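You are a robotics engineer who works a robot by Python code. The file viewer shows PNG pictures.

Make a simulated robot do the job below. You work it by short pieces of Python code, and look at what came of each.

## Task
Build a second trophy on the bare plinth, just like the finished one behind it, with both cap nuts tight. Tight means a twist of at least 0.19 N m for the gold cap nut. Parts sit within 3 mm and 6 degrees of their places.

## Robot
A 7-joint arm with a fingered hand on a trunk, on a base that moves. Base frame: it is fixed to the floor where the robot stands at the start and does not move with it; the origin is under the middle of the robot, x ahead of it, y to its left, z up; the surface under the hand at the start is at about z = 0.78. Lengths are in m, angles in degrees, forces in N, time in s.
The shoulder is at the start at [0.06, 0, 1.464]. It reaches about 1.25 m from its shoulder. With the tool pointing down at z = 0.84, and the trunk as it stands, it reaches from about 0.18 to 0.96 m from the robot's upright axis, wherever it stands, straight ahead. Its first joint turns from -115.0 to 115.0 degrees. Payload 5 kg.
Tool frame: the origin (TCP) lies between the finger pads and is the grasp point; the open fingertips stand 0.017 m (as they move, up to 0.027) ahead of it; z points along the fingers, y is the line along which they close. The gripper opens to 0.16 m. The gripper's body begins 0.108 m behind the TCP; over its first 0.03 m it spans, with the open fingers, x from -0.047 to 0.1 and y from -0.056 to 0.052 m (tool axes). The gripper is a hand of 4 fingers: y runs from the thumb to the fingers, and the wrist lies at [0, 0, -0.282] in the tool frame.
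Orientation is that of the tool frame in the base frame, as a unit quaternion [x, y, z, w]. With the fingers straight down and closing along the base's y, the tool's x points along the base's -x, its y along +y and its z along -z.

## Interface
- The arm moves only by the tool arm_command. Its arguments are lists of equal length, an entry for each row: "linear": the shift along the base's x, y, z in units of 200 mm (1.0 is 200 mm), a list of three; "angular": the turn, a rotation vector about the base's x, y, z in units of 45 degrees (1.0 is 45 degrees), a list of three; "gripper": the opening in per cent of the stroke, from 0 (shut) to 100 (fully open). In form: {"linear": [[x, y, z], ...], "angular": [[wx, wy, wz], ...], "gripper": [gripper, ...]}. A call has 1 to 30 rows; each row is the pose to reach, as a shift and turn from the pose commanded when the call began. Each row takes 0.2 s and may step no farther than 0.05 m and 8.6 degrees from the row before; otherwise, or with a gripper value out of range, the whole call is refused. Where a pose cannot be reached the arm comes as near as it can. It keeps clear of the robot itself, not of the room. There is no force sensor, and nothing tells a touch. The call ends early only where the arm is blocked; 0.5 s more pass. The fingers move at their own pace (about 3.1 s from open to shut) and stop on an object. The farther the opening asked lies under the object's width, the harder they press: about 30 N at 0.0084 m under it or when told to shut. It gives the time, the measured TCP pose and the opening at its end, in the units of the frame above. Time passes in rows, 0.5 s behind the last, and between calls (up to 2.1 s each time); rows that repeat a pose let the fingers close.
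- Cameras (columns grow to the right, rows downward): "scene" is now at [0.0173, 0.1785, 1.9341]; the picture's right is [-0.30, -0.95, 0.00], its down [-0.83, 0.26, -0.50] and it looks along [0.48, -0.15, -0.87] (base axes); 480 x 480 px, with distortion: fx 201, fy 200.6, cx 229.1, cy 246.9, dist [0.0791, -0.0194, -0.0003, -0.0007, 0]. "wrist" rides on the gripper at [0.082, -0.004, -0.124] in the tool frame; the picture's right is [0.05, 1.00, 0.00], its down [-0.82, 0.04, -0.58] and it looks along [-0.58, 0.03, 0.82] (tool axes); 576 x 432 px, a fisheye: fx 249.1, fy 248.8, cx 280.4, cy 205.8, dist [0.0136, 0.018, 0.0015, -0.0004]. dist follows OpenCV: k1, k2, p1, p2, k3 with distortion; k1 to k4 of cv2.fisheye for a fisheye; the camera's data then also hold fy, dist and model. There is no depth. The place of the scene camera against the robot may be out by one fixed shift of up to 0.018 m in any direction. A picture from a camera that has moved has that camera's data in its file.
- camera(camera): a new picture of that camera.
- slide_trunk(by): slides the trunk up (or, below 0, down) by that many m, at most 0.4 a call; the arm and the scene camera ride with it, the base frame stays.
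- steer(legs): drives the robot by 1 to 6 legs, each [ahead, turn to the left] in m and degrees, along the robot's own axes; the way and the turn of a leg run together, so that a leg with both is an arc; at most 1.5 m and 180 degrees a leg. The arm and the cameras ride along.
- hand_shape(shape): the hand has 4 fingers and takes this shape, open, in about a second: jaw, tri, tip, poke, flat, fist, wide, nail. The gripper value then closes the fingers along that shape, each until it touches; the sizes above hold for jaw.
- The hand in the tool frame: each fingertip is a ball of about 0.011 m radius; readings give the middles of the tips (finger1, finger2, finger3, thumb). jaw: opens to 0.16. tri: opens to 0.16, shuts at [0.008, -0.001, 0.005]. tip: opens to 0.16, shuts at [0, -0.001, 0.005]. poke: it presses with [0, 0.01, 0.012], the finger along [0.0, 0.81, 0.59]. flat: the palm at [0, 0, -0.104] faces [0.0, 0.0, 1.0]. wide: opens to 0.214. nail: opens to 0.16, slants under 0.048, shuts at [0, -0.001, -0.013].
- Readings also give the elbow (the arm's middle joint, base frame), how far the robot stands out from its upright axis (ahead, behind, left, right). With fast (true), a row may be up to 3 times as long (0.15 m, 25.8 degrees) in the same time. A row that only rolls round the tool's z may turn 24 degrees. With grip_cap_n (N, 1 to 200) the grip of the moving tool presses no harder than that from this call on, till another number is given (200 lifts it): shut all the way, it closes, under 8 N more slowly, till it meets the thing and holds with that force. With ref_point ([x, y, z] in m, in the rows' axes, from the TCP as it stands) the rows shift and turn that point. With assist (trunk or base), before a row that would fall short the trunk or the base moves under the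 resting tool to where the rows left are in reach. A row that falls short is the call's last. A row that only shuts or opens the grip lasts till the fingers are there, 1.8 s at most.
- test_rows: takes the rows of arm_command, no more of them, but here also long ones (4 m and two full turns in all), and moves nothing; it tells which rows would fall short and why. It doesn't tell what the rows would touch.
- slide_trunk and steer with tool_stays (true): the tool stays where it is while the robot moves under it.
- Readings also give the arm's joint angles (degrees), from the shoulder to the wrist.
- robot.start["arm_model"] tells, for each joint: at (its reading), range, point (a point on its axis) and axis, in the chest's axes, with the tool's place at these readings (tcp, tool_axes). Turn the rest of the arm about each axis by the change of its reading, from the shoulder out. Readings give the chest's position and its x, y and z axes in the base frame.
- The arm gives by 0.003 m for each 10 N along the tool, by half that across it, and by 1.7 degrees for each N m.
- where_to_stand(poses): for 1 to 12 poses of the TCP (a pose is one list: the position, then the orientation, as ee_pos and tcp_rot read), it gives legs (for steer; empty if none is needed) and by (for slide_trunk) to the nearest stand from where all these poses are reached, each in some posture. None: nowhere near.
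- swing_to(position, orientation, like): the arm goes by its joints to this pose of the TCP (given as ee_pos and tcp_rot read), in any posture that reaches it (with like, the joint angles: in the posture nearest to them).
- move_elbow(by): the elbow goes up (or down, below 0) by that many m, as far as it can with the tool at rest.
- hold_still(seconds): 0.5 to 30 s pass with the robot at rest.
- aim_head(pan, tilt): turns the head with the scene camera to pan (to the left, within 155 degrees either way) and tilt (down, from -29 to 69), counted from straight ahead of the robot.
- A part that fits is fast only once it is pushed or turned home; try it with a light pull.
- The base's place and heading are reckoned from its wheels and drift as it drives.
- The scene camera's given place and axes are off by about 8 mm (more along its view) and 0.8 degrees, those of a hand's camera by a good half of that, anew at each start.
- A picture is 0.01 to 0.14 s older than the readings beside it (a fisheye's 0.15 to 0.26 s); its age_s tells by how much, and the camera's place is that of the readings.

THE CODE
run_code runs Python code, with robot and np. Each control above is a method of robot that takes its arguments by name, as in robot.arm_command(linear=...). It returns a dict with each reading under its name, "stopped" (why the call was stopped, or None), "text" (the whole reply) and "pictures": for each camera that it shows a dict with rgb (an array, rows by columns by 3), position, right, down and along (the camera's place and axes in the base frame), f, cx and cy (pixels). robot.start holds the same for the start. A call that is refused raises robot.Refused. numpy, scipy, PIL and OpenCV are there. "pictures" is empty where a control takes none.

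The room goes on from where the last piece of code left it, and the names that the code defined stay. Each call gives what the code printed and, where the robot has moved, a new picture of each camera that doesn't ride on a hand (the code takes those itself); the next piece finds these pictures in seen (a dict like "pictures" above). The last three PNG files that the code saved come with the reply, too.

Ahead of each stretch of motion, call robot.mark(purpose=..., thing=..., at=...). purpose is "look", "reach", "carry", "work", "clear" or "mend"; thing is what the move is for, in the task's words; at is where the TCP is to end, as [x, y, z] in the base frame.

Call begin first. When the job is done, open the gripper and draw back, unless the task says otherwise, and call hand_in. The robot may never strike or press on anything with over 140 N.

Request:
begin()

```text
The code runs in /workdir/runs/start0.
time: 0.0
ee_pos: [0.5445, -0.2667, 1.0803]
tcp_rot: [0.0, 1.0, 0.0, -0.001]
opening: 0.1598
shape: jaw
fingertips: [[0.0291, 0.09, 0.0077], [0.0001, 0.0893, 0.0071], [-0.0295, 0.09, 0.0068], [0.0002, -0.0926, 0.0037]]
joint angles: [33.6, 44.5, 5.6, 119.1, -13.5, 17.0, -106.6]
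elbow: [0.3799, -0.2041, 1.7879]
trunk travel left (down, up): [-0.819, 0.171]
robot x, y, heading: [-0.0012, -0.0003, -0.1]
stands out: [0.605, 0.31, 0.35, 0.375]
chest position: [-0.0005, 0.001, 1.4635]
chest axes: [[1.0, 0.0, -0.0001], [0.0, 1.0, 0.0001], [0.0001, -0.0001, 1.0]]
head pan, tilt: [-17.7, 60.0]
at 0 s; pictures: scene
```

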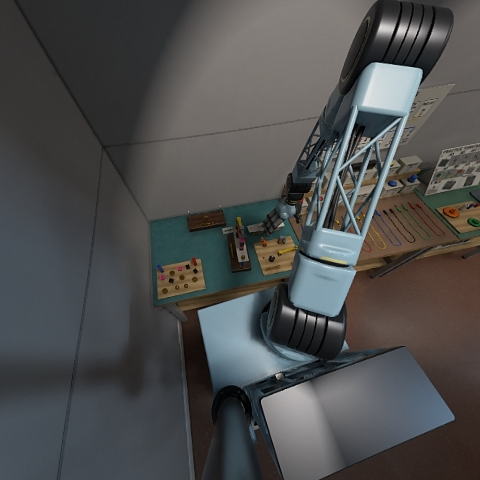

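```python
import numpy as np, cv2
from PIL import Image
print({k:v for k,v in robot.start.items() if k not in('pictures','text')})
s=robot.camera(camera='scene'); w=robot.camera(camera='wrist')
print(s['text']); print(w['text'])
ps=s['pictures']['scene']; pw=w['pictures']['wrist']
print({k:v for k,v in ps.items() if k!='rgb'}); print({k:v for k,v in pw.items() if k!='rgb'})
Image.fromarray(ps['rgb'][180:320,140:320]).resize((1260,980),Image.BICUBIC).save('s0.png')
Image.fromarray(pw['rgb']).resize((1152,864),Image.BICUBIC).save('w0.png')
```

```text
{'stopped': None, 'time': 0.0, 'ee_pos': [0.5445, -0.2667, 1.0803], 'tcp_rot': [0.0, 1.0, 0.0, -0.001], 'opening': 0.1598, 'shape': 'jaw', 'fingertips': [[0.0291, 0.09, 0.0077], [0.0001, 0.0893, 0.0071], [-0.0295, 0.09, 0.0068], [0.0002, -0.0926, 0.0037]], 'joint angles': [33.6, 44.5, 5.6, 119.1, -13.5, 17.0, -106.6], 'elbow': [0.3799, -0.2041, 1.7879], 'trunk travel left (down, up)': [-0.819, 0.171], 'robot x, y, heading': [-0.0012, -0.0003, -0.1], 'stands out': [0.605, 0.31, 0.35, 0.375], 'chest position': [-0.0005, 0.001, 1.4635], 'chest axes': [[1.0, 0.0, -0.0001], [0.0, 1.0, 0.0001], [0.0001, -0.0001, 1.0]], 'head pan, tilt': [-17.7, 60.0], 'arm_model': {'at': [33.62, 44.47, 5.61, 119.1, -13.54, 17.02, -106.64], 'range': [[-112.0, 112.0], [-18.0, 155.0], [-147.0, 147.0], [2.0, 147.0], [-164.0, 164.0], [-115.0, 115.0], [-172.0, 172.0]], 'point': [[0.0599, 0.0001, -0.0999], [0.0599, 0.0001, 0.0001], [0.1472, -0.058, 0.107], [0.379, -0.207, 0.3262], [0.4559, -0.2405, 0.1975], [0.5438, -0.2668, -0.1021], [0.5438, -0.2668, -0.1721]], 'axis': [[0.0001, -0.0001, -1.0], [0.5536, 0.8328, 0.0], [0.5833, -0.3878, 0.7137], [0.4928, 0.8674, 0.0685], [0.2805, -0.0839, -0.9562], [0.2863, 0.9581, -0.0001], [0.0001, -0.0001, -1.0]], 'slides':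 [False, False, False, False, False, False, False], 'tcp': [0.5438, -0.2668, -0.3838], 'tool_axes': [[-1.0, 0.0, -0.0001], [0.0, 1.0, -0.0001], [0.0001, -0.0001, -1.0]]}}
taken
taken
{'position': array([0.0173, 0.1785, 1.9341]), 'right': array([-0.3033, -0.9529,  0.    ]), 'down': array([-0.8251,  0.2626, -0.5002]), 'along': array([ 0.4767, -0.1517, -0.8659]), 'f': 201.0, 'cx': 229.1, 'cy': 246.9, 'fy': 200.6, 'dist': array([ 0.0791, -0.0194, -0.0003, -0.0007,  0.    ]), 'model': 'radial', 'age_s': 0.031}
{'position': array([ 0.4617, -0.2709,  1.2035]), 'right': array([-5.170e-02,  9.987e-01, -1.000e-04]), 'down': array([0.815 , 0.0422, 0.5779]), 'along': array([ 0.5771,  0.0299, -0.8161]), 'f': 249.1, 'cx': 280.4, 'cy': 205.8, 'fy': 248.8, 'dist': array([ 0.0136,  0.018 ,  0.0015, -0.0004]), 'model': 'fisheye', 'age_s': 0.239}
at 0 s; pictures: s0.png, w0.png
```

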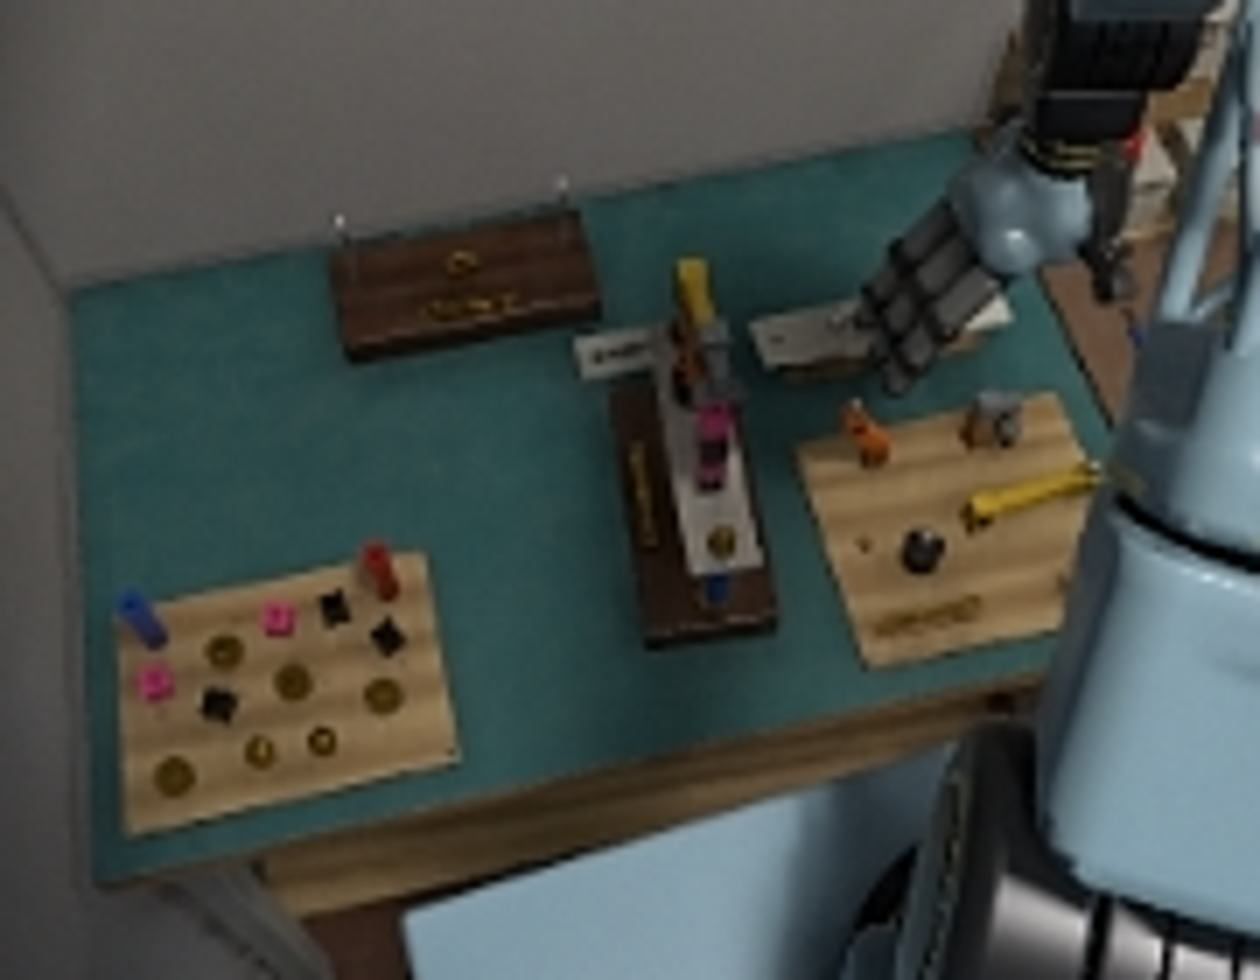

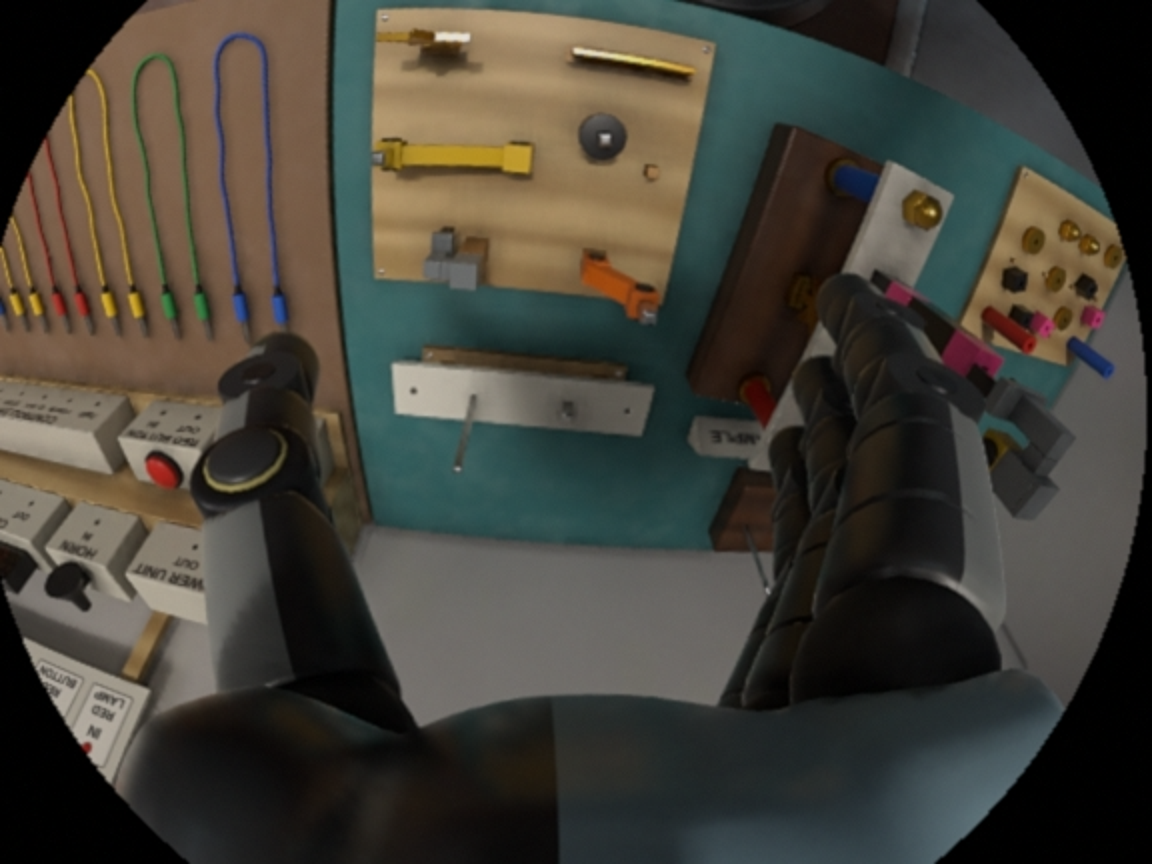

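```python
from scipy.spatial.transform import Rotation as Rot
def camR(p): return np.array([p['right'],p['down'],p['along']],float)
def Kof(p): return np.array([[p['f'],0,p['cx']],[0,p['fy'],p['cy']],[0,0,1.]])
def proj(p,P):
    P=np.asarray(P,float).reshape(-1,3)
    C=(P-p['position'])@camR(p).T
    if p['model']=='fisheye':
        r=np.hypot(C[:,0],C[:,1]); th=np.arctan2(r,C[:,2]); k=p['dist']
        td=th*(1+k[0]*th**2+k[1]*th**4+k[2]*th**6+k[3]*th**8)
        s=td/np.maximum(r,1e-12)
        return np.c_[p['cx']+p['f']*C[:,0]*s,p['cy']+p['fy']*C[:,1]*s]
    x=C[:,0]/C[:,2]; y=C[:,1]/C[:,2]; k1,k2,p1,p2,k3=p['dist']; r2=x*x+y*y
    d=1+k1*r2+k2*r2**2+k3*r2**3
    xd=x*d+2*p1*x*y+p2*(r2+2*x*x); yd=y*d+p1*(r2+2*y*y)+2*p2*x*y
    return np.c_[p['cx']+p['f']*xd,p['cy']+p['fy']*yd]
def ray(p,uv):
    uv=np.asarray(uv,float).reshape(-1,2)
    if p['model']=='fisheye':
        x=(uv[:,0]-p['cx'])/p['f']; y=(uv[:,1]-p['cy'])/p['fy']; td=np.hypot(x,y); th=td.copy(); k=p['dist']
        for i in range(30): th=td/(1+k[0]*th**2+k[1]*th**4+k[2]*th**6+k[3]*th**8)
        s=np.sin(th)/np.maximum(td,1e-12); d=np.c_[x*s,y*s,np.cos(th)]
    else:
        u=cv2.undistortPoints(uv.reshape(-1,1,2),Kof(p),np.array(p['dist'],float)).reshape(-1,2)
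        d=np.c_[u,np.ones(len(u))]; d/=np.linalg.norm(d,axis=1)[:,None]
    return d@camR(p)
def onz(p,uv,z):
    d=ray(p,uv); t=(z-p['position'][2])/d[:,2]; return p['position']+d*t[:,None]
def tri(obs):
    A=np.zeros((3,3)); b=np.zeros(3)
    for p,uv in obs:
        d=ray(p,uv)[0]; M=np.eye(3)-np.outer(d,d); A+=M; b+=M@p['position']
    X=np.linalg.solve(A,b)
    return X,[float(np.linalg.norm(proj(p,X)[0]-uv)) for p,uv in obs]
def ortho(p,x0,x1,y0,y1,z,res=0.001,grid=0.05,name=None):
    xs=np.arange(x1,x0,-res); ys=np.arange(y1,y0,-res)
    X,Y=np.meshgrid(xs,ys,indexing='ij')
    uv=proj(p,np.c_[X.ravel(),Y.ravel(),np.full(X.size,z)]).astype(np.float32)
    im=cv2.remap(p['rgb'],uv[:,0].reshape(X.shape),uv[:,1].reshape(X.shape),cv2.INTER_CUBIC)
    if grid:
        for gx in np.arange(np.ceil(x0/grid)*grid,x1,grid):
            r=int(round((x1-gx)/res)); cv2.putText(im,'%.3f'%gx,(2,r-2),0,0.4,(255,255,0),1)
            for gy in np.arange(np.ceil(y0/grid)*grid,y1,grid):
                c=int(round((y1-gy)/res)); cv2.drawMarker(im,(c,r),(255,255,255),cv2.MARKER_CROSS,5,1)
        for gy in np.arange(np.ceil(y0/grid)*grid,y1,grid):
            c=int(round((y1-gy)/res)); cv2.putText(im,'%.3f'%gy,(c-18,12),0,0.4,(255,255,0),1)
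    if name: Image.fromarray(im).save(name)
    return im
def crop(p,u0,u1,v0,v1,sc,name,gam=1.0,ticks=10):
    im=p['rgb'][v0:v1,u0:u1]
    im=np.array(Image.fromarray(im).resize(((u1-u0)*sc,(v1-v0)*sc),Image.BICUBIC))
    if gam!=1: im=(255*(im/255.)**gam).astype(np.uint8)
    im=np.ascontiguousarray(im)
    if ticks:
        for u in range((u0//ticks+1)*ticks,u1,ticks):
            c=int((u-u0+.5)*sc); cv2.line(im,(c,0),(c,6),(255,255,0),1); cv2.putText(im,str(u),(c-12,18),0,0.38,(255,255,0),1)
        for v in range((v0//ticks+1)*ticks,v1,ticks):
            r=int((v-v0+.5)*sc); cv2.line(im,(0,r),(6,r),(255,255,0),1); cv2.putText(im,str(v),(8,r+4),0,0.38,(255,255,0),1)
    if name: Image.fromarray(im).save(name)
    return im
def snap(cam='wrist',n=4):
    ps=[robot.camera(camera=cam)['pictures'][cam] for i in range(n)]
    p=dict(ps[-1]); p['rgb']=np.clip(np.mean([q['rgb'].astype(float) for q in ps],0)+.5,0,255).astype(np.uint8)
    return p
S0=snap('scene',8); W0=snap('wrist',4)
ortho(S0,0.25,0.95,-0.5,0.65,0.78,0.001,0.1,'s_ortho.png')
ortho(W0,0.25,0.95,-0.5,0.65,0.78,0.001,0.1,'w_ortho.png')
crop(W0,340,576,50,300,5,'w0c.png',0.7)
```

```text
at 0 s; pictures: s_ortho.png, w_ortho.png, w0c.png
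```

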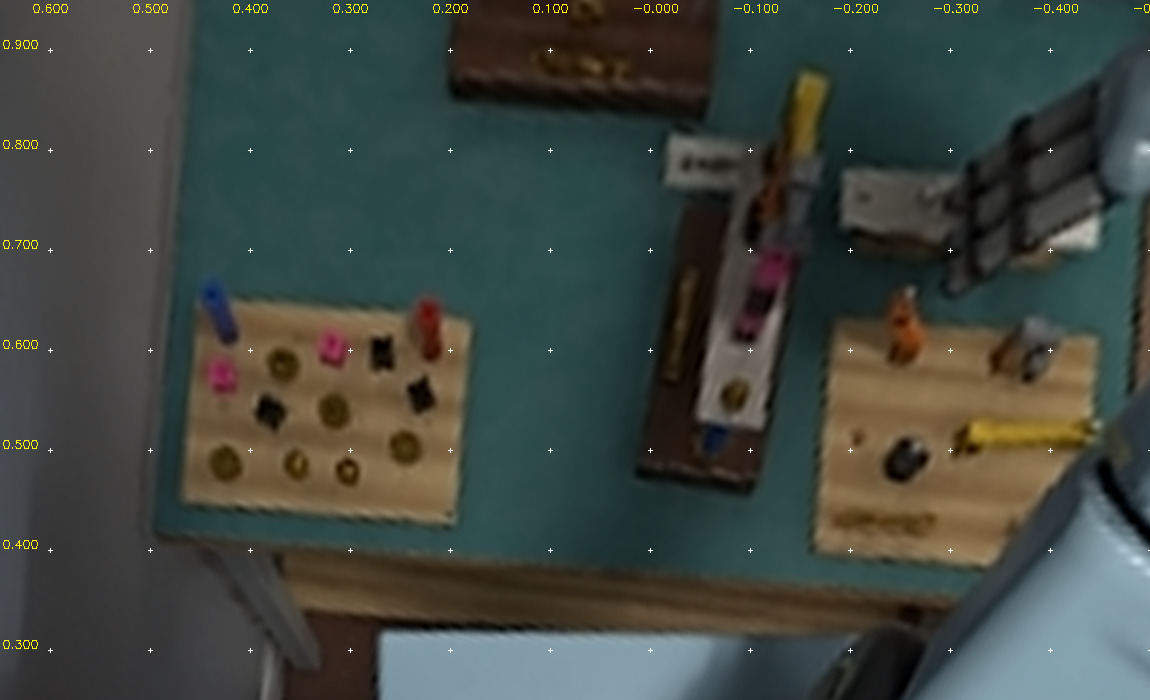

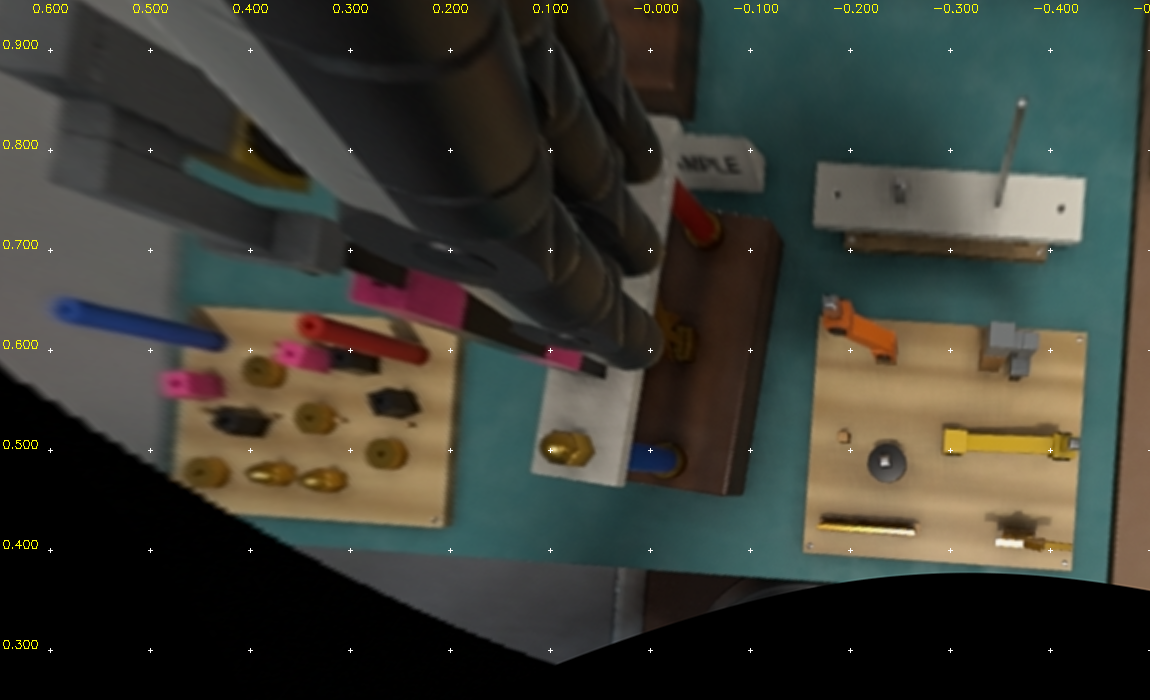

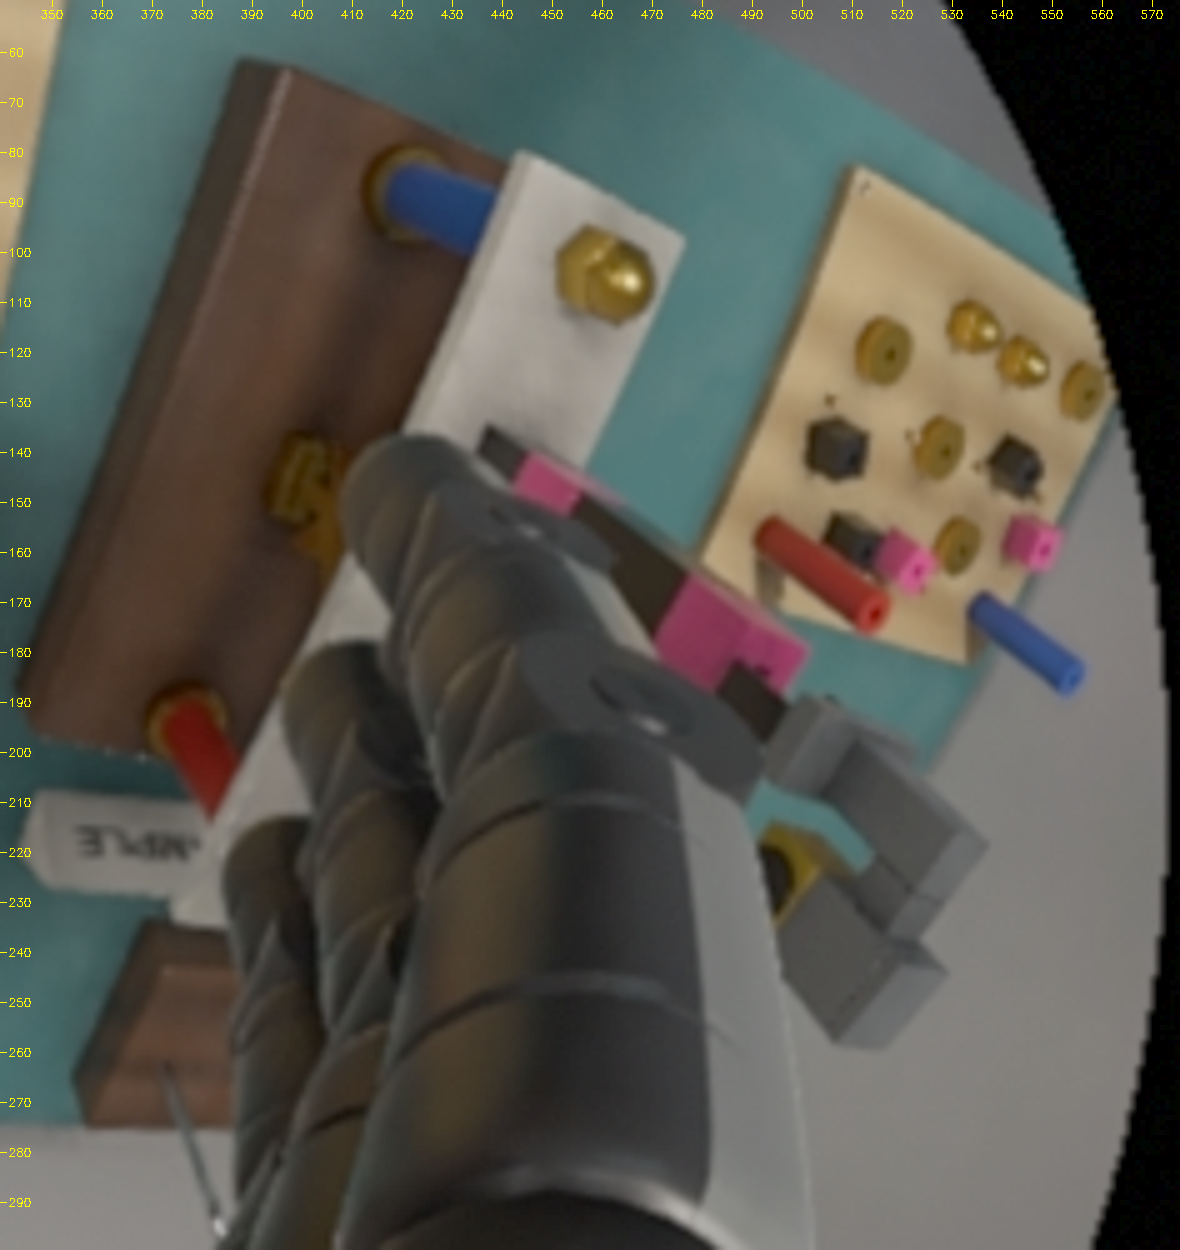

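```python
crop(S0,210,270,205,280,14,'s0c.png',0.7,5)
crop(S0,150,215,195,305,10,'s0d.png',0.7,5)
crop(W0,170,350,0,250,5,'w0d.png',0.8,10)
for n,a,b in [('nut',(242.6,256.8),(464,105)),('deckcorner',(238.3,261.3),(476,97)),('deckc2',(248.3,260),(444,80)),('plinthc',(250.4,268.6),(397,63)),('grey',(241.2,227.4),(520,245)),('pink',(241.5,238),(493,178)),('redtop',(193.2,258.2),(514,172)),('bluetop',(158,265.5),(554,186)),('rodtop',(219.8,205.5),(383.5,295))]:
    print(n,tri([(S0,a),(W0,b)]))
```

```text
nut (array([ 0.48355066, -0.04708879,  0.94032949]), [0.43870920809728126, 1.937758249566931])
deckcorner (array([ 0.47036011, -0.01811272,  0.92627039]), [0.3618755603248346, 1.493782809369704])
deckc2 (array([ 0.46174394, -0.07436125,  0.92411025]), [0.3182689320232107, 1.399163343033499])
plinthc (array([ 0.45271977, -0.09246198,  0.81563675]), [0.5970853333652429, 2.220843120285853])
grey (array([ 0.56516298, -0.06016304,  1.10148529]), [0.1276889563960068, 0.7628436075675101])
pink (array([ 0.53957931, -0.05756697,  1.03650671]), [0.6273284234947721, 3.398457329539741])
redtop (array([0.59392123, 0.2175142 , 0.86482124]), [0.3891582167760452, 1.13625327447116])
bluetop (array([0.61008108, 0.42016251, 0.86271693]), [0.4510470664131448, 1.0552846302673933])
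rodtop (array([ 0.88332284, -0.03247673,  0.92646291]), [0.7712000927190293, 2.3004124636761207])
at 0 s; pictures: s0c.png, s0d.png, w0d.png
```

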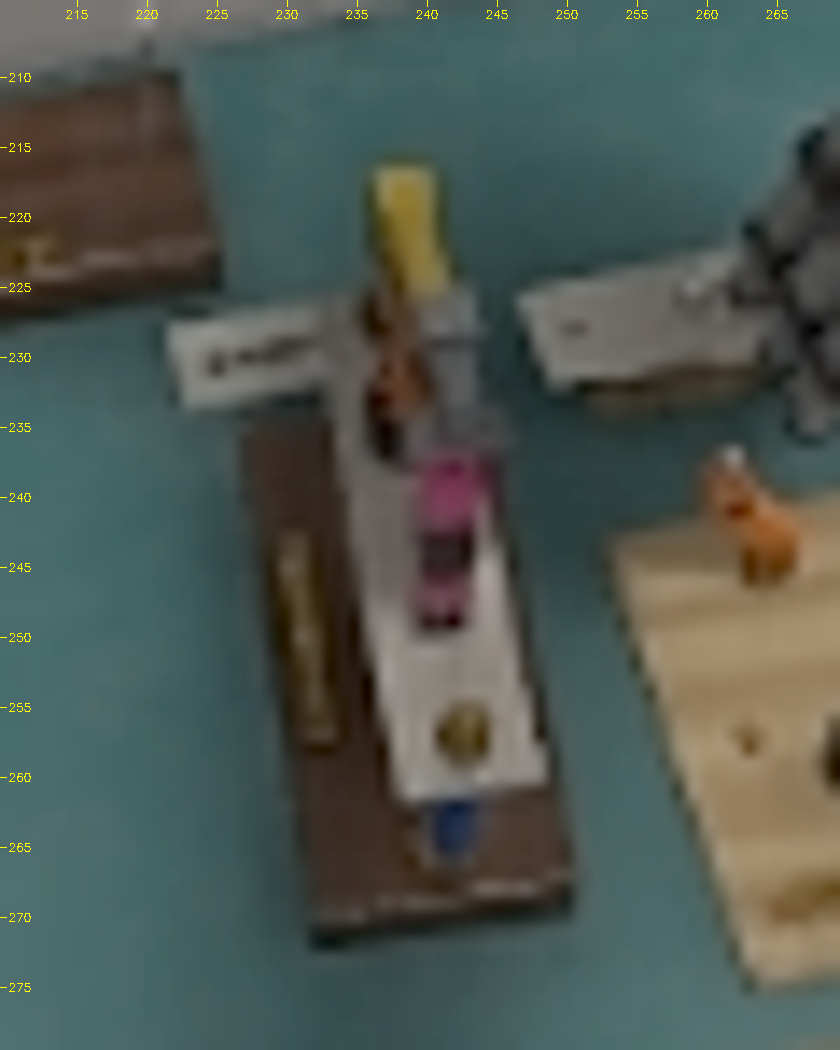

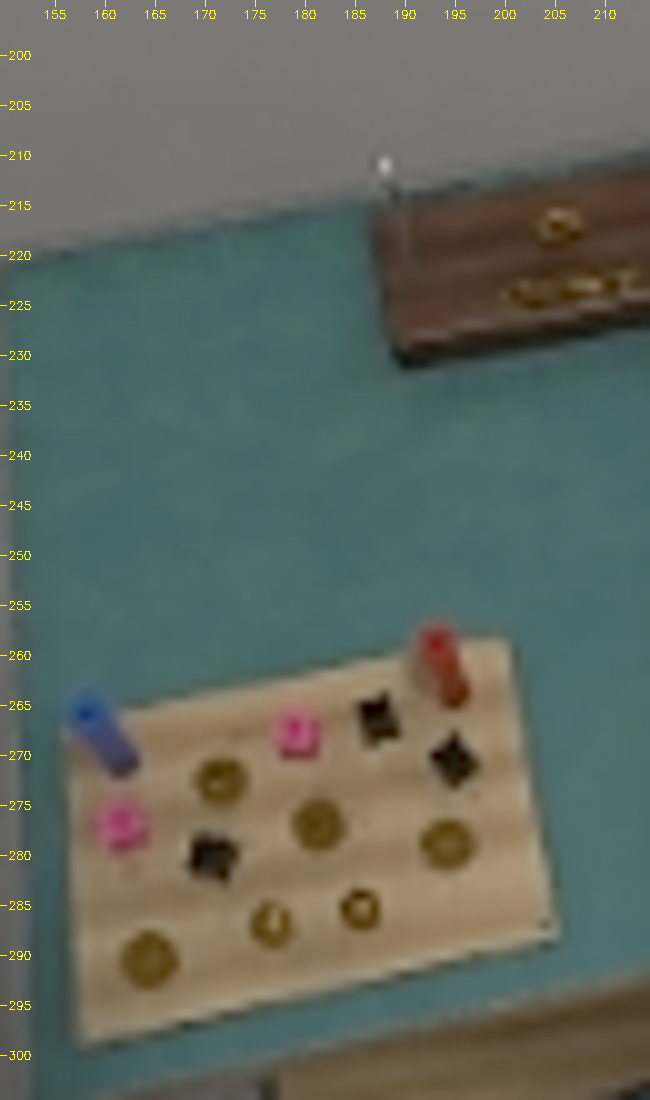

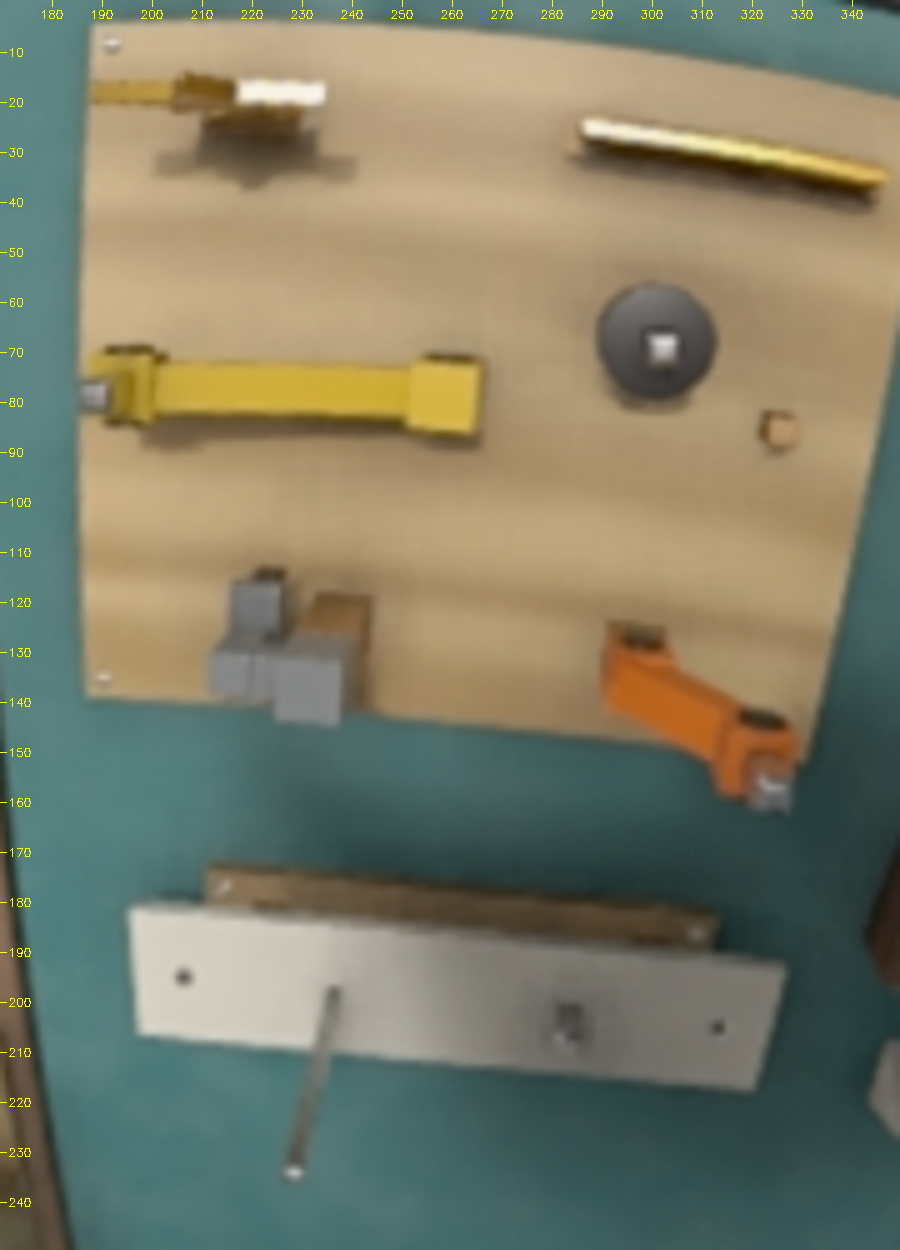

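```python
from scipy.interpolate import PchipInterpolator
import pickle
Rdown=Rot.from_quat([0,1,0,0])
def Rt(yaw=0,tilt=0,roll=0):
    # yaw about base z from the start pose; tilt: fingers lean toward tool -x (away from camera); roll about tool x
    return Rot.from_euler('z',yaw,degrees=True)*Rdown*Rot.from_euler('y',-tilt,degrees=True)*Rot.from_euler('x',roll,degrees=True)
CMD={'p':np.array([0.5440,-0.2667,1.080]),'R':Rdown,'g':100.}
LAST={'r':robot.start}
def g_of(w): return float(np.clip(w/0.16*100,0,100))
def plan(wps,v=0.04,w=7.5,minrows=2,ease=True):
    # wps: list of (pos, Rot or None, grip or None)
    P=[CMD['p']];Rs=[CMD['R']];G=[CMD['g']]
    for wp in wps:
        wp=list(wp)+[None]*(3-len(wp))
        P.append(np.array(wp[0],float) if wp[0] is not None else P[-1]); Rs.append(wp[1] if wp[1] is not None else Rs[-1]); G.append(wp[2] if wp[2] is not None else G[-1])
    P=np.array(P); n=len(P)
    rv=[(Rs[i+1]*Rs[i].inv()).as_rotvec() for i in range(n-1)]
    seg=np.array([max(np.linalg.norm(P[i+1]-P[i])/v,np.degrees(np.linalg.norm(rv[i]))/w,0.3) for i in range(n-1)])
    t=np.r_[0,np.cumsum(seg)]
    fp=PchipInterpolator(t,P) if n>2 else (lambda s:P[0]+np.outer(s/t[-1],P[1]-P[0]))
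    N=max(minrows,int(np.ceil(t[-1]))+(1 if ease else 0))
    while True:
        if ease and N>=3:
            wt=np.ones(N); wt[0]=0.55; wt[-1]=0.45
            if N>=6: wt[-2]=0.8
        else: wt=np.ones(N)
        s=np.cumsum(wt)/wt.sum()*t[-1]; s[-1]=t[-1]
        pp=fp(s); RR=[];gg=np.interp(s,t,G)
        for si in s:
            i=min(np.searchsorted(t,si,side='right')-1,n-2); RR.append(Rot.from_rotvec(rv[i]*(si-t[i])/seg[i])*Rs[i])
        dp=np.linalg.norm(np.diff(np.vstack([P[0],pp]),axis=0),axis=1).max()
        da=max(np.degrees((b*a.inv()).magnitude()) for a,b in zip([Rs[0]]+RR[:-1],RR))
        if dp<0.0495 and da<8.4: break
        N+=1
    return [(pp[i],RR[i],float(gg[i])) for i in range(N)]
def rows_of(seq):
    return dict(linear=[((p-CMD['p'])/0.2).tolist() for p,R,g in seq],angular=[(np.degrees((R*CMD['R'].inv()).as_rotvec())/45).tolist() for p,R,g in seq],gripper=[float(np.clip(g,0,100)) for p,R,g in seq])
def show(r):
    e=np.array(r['ee_pos'])-CMD['p']; a=np.degrees((Rot.from_quat(r['tcp_rot'])*CMD['R'].inv()).as_rotvec())
    print('t',r['time'],'pos',r['ee_pos'],'err mm',np.round(e*1000,1),'rot err',np.round(a,2),'open',r['opening'],'stopped',r['stopped'],'q',r['joint angles'])
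def run(seq,quiet=False,**kw):
    while seq:
        k=min(30,len(seq))
        while np.degrees((seq[k-1][1]*CMD['R'].inv()).magnitude())>175 or any(np.degrees((s[1]*CMD['R'].inv()).magnitude())>175 for s in seq[:k]): k-=1
        part,seq=seq[:k],seq[k:]
        r=robot.arm_command(**rows_of(part),**kw)
        CMD['p'],CMD['R'],CMD['g']=np.array(part[-1][0]),part[-1][1],part[-1][2]; LAST['r']=r
        if r['stopped']:
            print('STOPPED',r['text']); show(r); raise RuntimeError('stopped')
    if not quiet: show(r)
    return r
def go(wps,v=0.04,w=7.5,minrows=2,**kw): return run(plan(wps,v,w,minrows),**kw)
def test(wps,v=0.04,w=7.5):
    seq=plan(wps,v,w); print(len(seq),robot.test_rows(**rows_of(seq[:30]))['text'])
PICS={'W0':W0}; W0['r']=robot.start; W0['cmd']=dict(CMD)
def wpic(name,n=3):
    p=snap('wrist',n); p['r']=LAST['r']; p['cmd']=dict(CMD); PICS[name]=p; return p
def full(p,name='w.png',gam=0.8): crop(p,0,576,0,432,2,name,gam,20)
np.set_printoptions(precision=4,suppress=True,linewidth=160)
wps=[([0.55,-0.24,1.19],Rt(-15)),([0.58,-0.12,1.22],Rt(-50)),([0.59,-0.02,1.21],Rt(-80))]
test(wps)
robot.mark(purpose='look',thing='finished trophy',at=[0.59,-0.02,1.21])
go(wps)
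W1=wpic('W1'); full(W1)
```

```text
13 every row is in reach
fingertips at the last pose, as now bent (base frame): [[0.673, 0.025, 1.203], [0.679, -0.005, 1.203], [0.684, -0.034, 1.203], [0.499, -0.036, 1.206]]
t 3.1 pos [0.5898, -0.0203, 1.2091] err mm [-0.2 -0.3 -0.9] rot err [-0.18  0.15 -0.02] open 0.1598 stopped None q [-8.0, 29.4, -11.9, 123.5, 12.0, 28.1, -22.8]
at 3 s; pictures: scene, w.png
```

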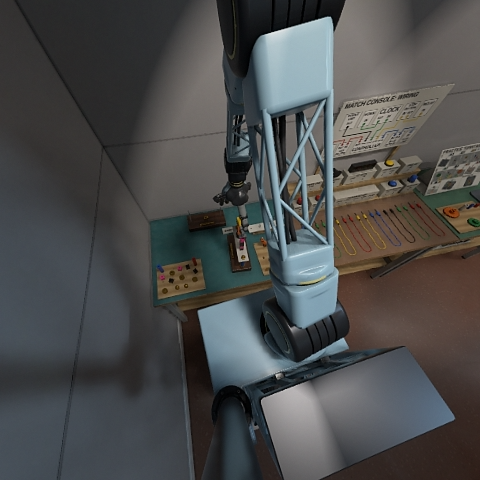

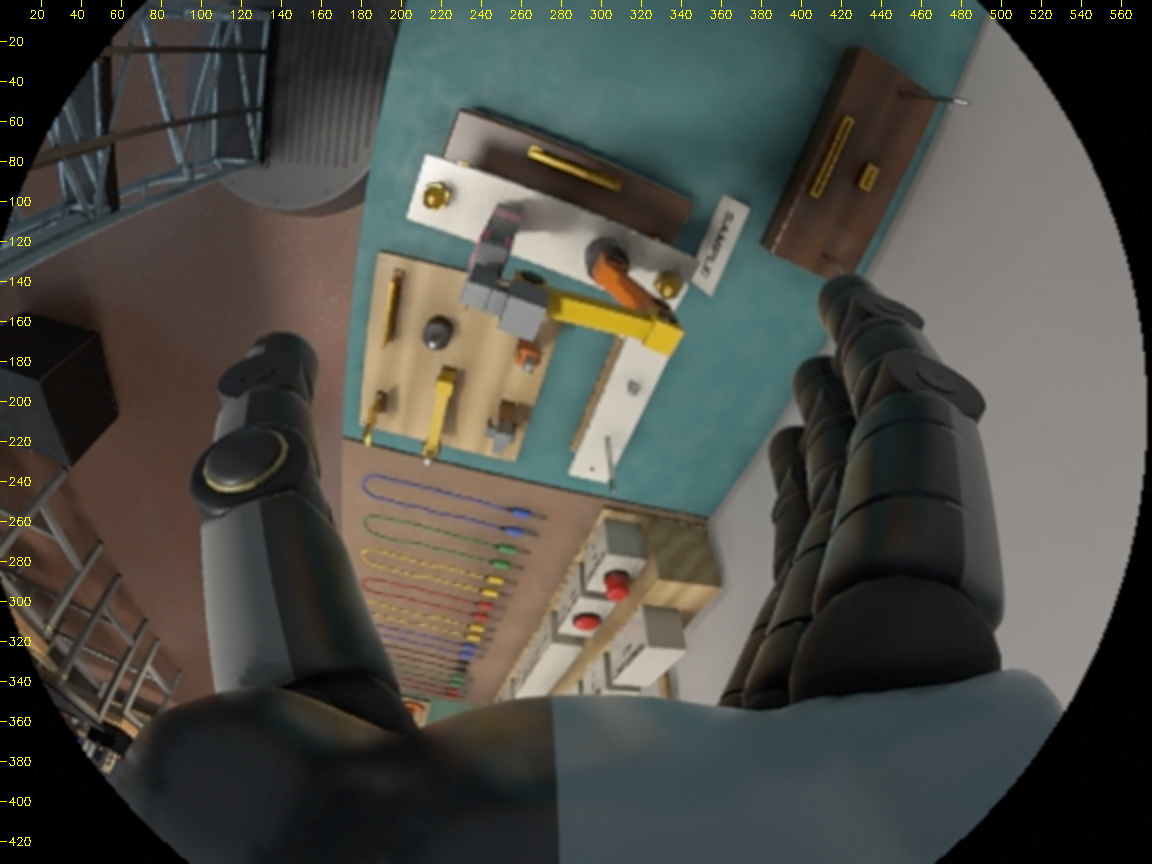

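```python
crop(W1,190,380,40,200,6,'w1c.png',0.8,10)
wps=[([0.60,0.07,1.16],Rt(-90,15)),([0.61,0.09,0.99],Rt(-96,45))]
test(wps)
robot.mark(purpose='look',thing='finished trophy',at=[0.61,0.09,0.99])
go(wps)
W2=wpic('W2'); full(W2)
```

```text
8 every row is in reach
fingertips at the last pose, as now bent (base frame): [[0.701, 0.097, 0.965], [0.699, 0.076, 0.986], [0.697, 0.055, 1.007], [0.518, 0.097, 0.988]]
t 5.3 pos [0.6089, 0.089, 0.9888] err mm [-1.1 -1.  -1.2] rot err [ 0.11 -0.04 -0.22] open 0.1598 stopped None q [-38.7, 68.3, -15.3, 97.9, -29.4, 47.0, 62.0]
at 5 s; pictures: scene, w1c.png, w.png
```

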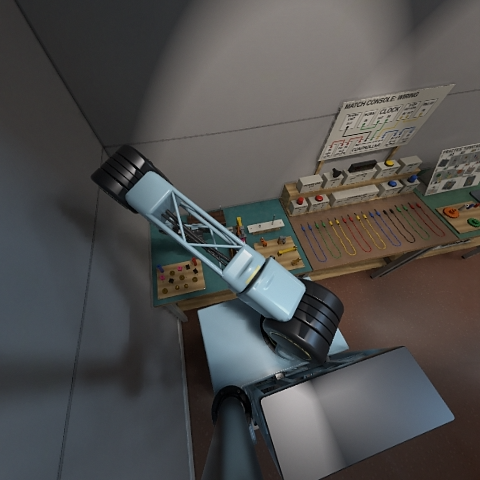

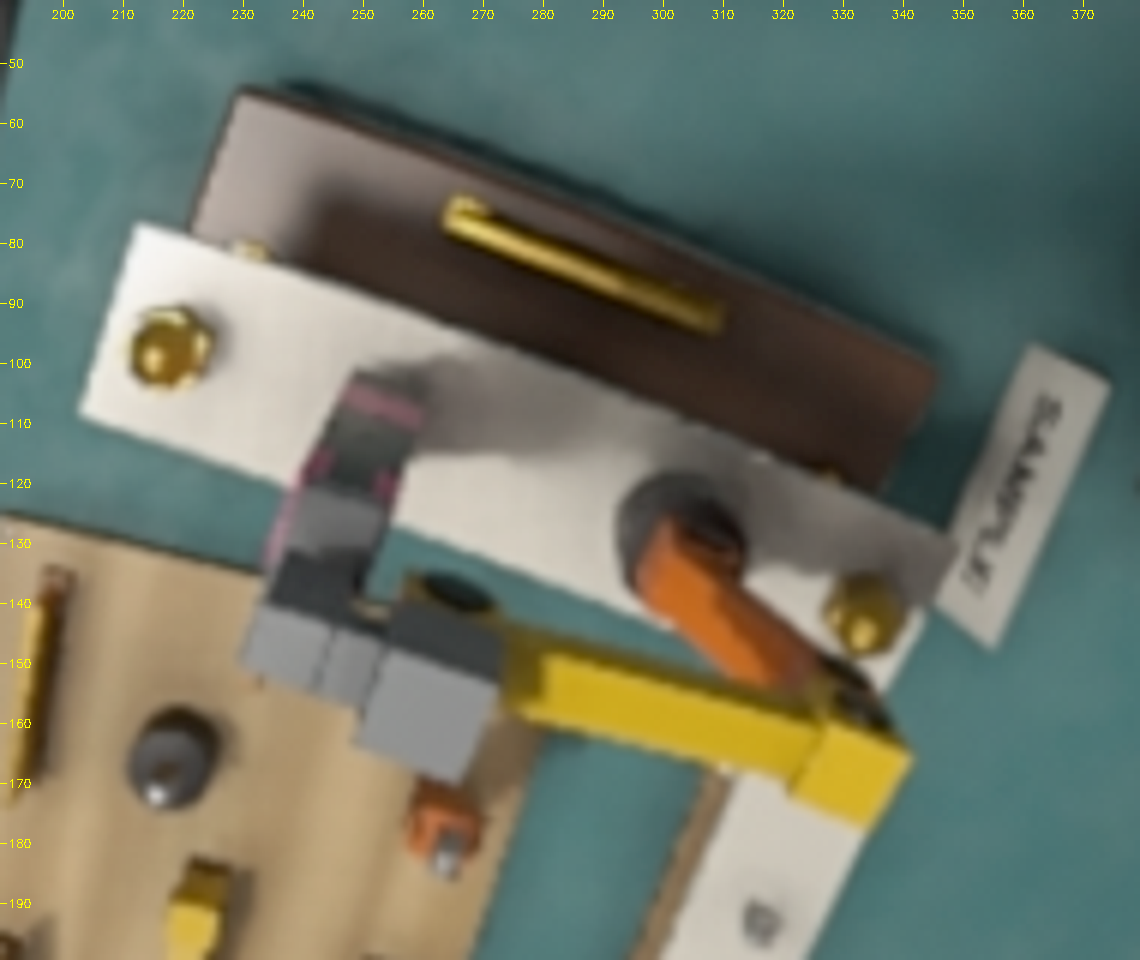

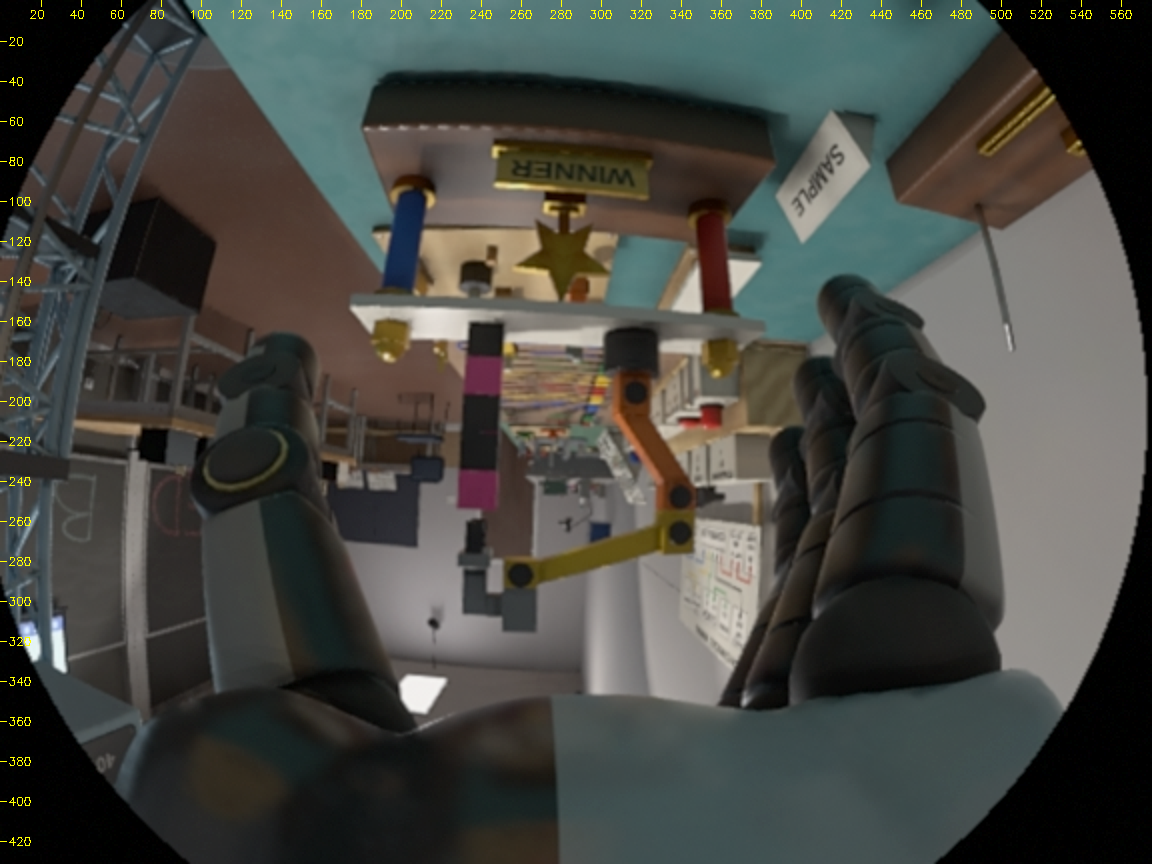

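```python
print(LAST['r']['elbow'],LAST['r']['stands out'])
W2=wpic('W2',8)
def plane_view(p,O,ex,ey,a0,a1,b0,b1,res=0.0004,name=None,grid=0.01,gam=0.7,lab=2):
    a=np.arange(a0,a1,res); b=np.arange(b1,b0,-res); B,A=np.meshgrid(b,a,indexing='ij')
    P=np.array(O)+A.reshape(-1,1)*np.array(ex)+B.reshape(-1,1)*np.array(ey)
    uv=proj(p,P).astype(np.float32)
    im=cv2.remap(p['rgb'],uv[:,0].reshape(A.shape),uv[:,1].reshape(A.shape),cv2.INTER_CUBIC)
    im=np.ascontiguousarray((255*(im/255.)**gam).astype(np.uint8))
    if grid:
        for i in range(int(np.ceil(a0/grid)),int(np.floor(a1/grid))+1):
            c=int(round((i*grid-a0)/res))
            if i%lab==0: cv2.putText(im,'%g'%round(i*grid*1000,1),(c-12,12),0,0.4,(255,255,0),1)
            for j in range(int(np.ceil(b0/grid)),int(np.floor(b1/grid))+1):
                r=int(round((b1-j*grid)/res)); cv2.circle(im,(c,r),1,(0,255,0) if (i%5 or j%5) else (255,0,0),-1)
        for j in range(int(np.ceil(b0/grid)),int(np.floor(b1/grid))+1):
            if j%lab==0: cv2.putText(im,'%g'%round(j*grid*1000,1),(2,int(round((b1-j*grid)/res))+4),0,0.4,(255,255,0),1)
    if name: Image.fromarray(im).save(name)
    return im
n1,e=tri([(W0,(464,105)),(W1,(216.5,99)),(W2,(194,178))]); print(n1,e)
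n2,e=tri([(W1,(333,144)),(W2,(358,187))]); print(n2,e)
d=n2-n1; d[2]=0; print(np.linalg.norm(d),np.degrees(np.arctan2(d[1],d[0]))); d/=np.linalg.norm(d)
SO=(n1+n2)/2; SO[2]=0; Sx=-d
plane_view(W2,SO,Sx,[0,0,1],-0.15,0.15,0.77,1.14,0.0003,'front.png')
crop(W2,215,360,170,325,8,'w2c.png',0.6)
```

```text
[0.4403, 0.2906, 1.6105] [0.714, 0.31, 0.378, 0.35]
[ 0.4878 -0.0389  0.9374] [2.8712137958036386, 2.8112284648651324, 3.58604298714906]
[ 0.6916 -0.0674  0.9412] [0.9387938652286155, 1.2306848602030067]
0.20577568766380736 -7.959919841788007
at 5 s; pictures: front.png, w2c.png
```

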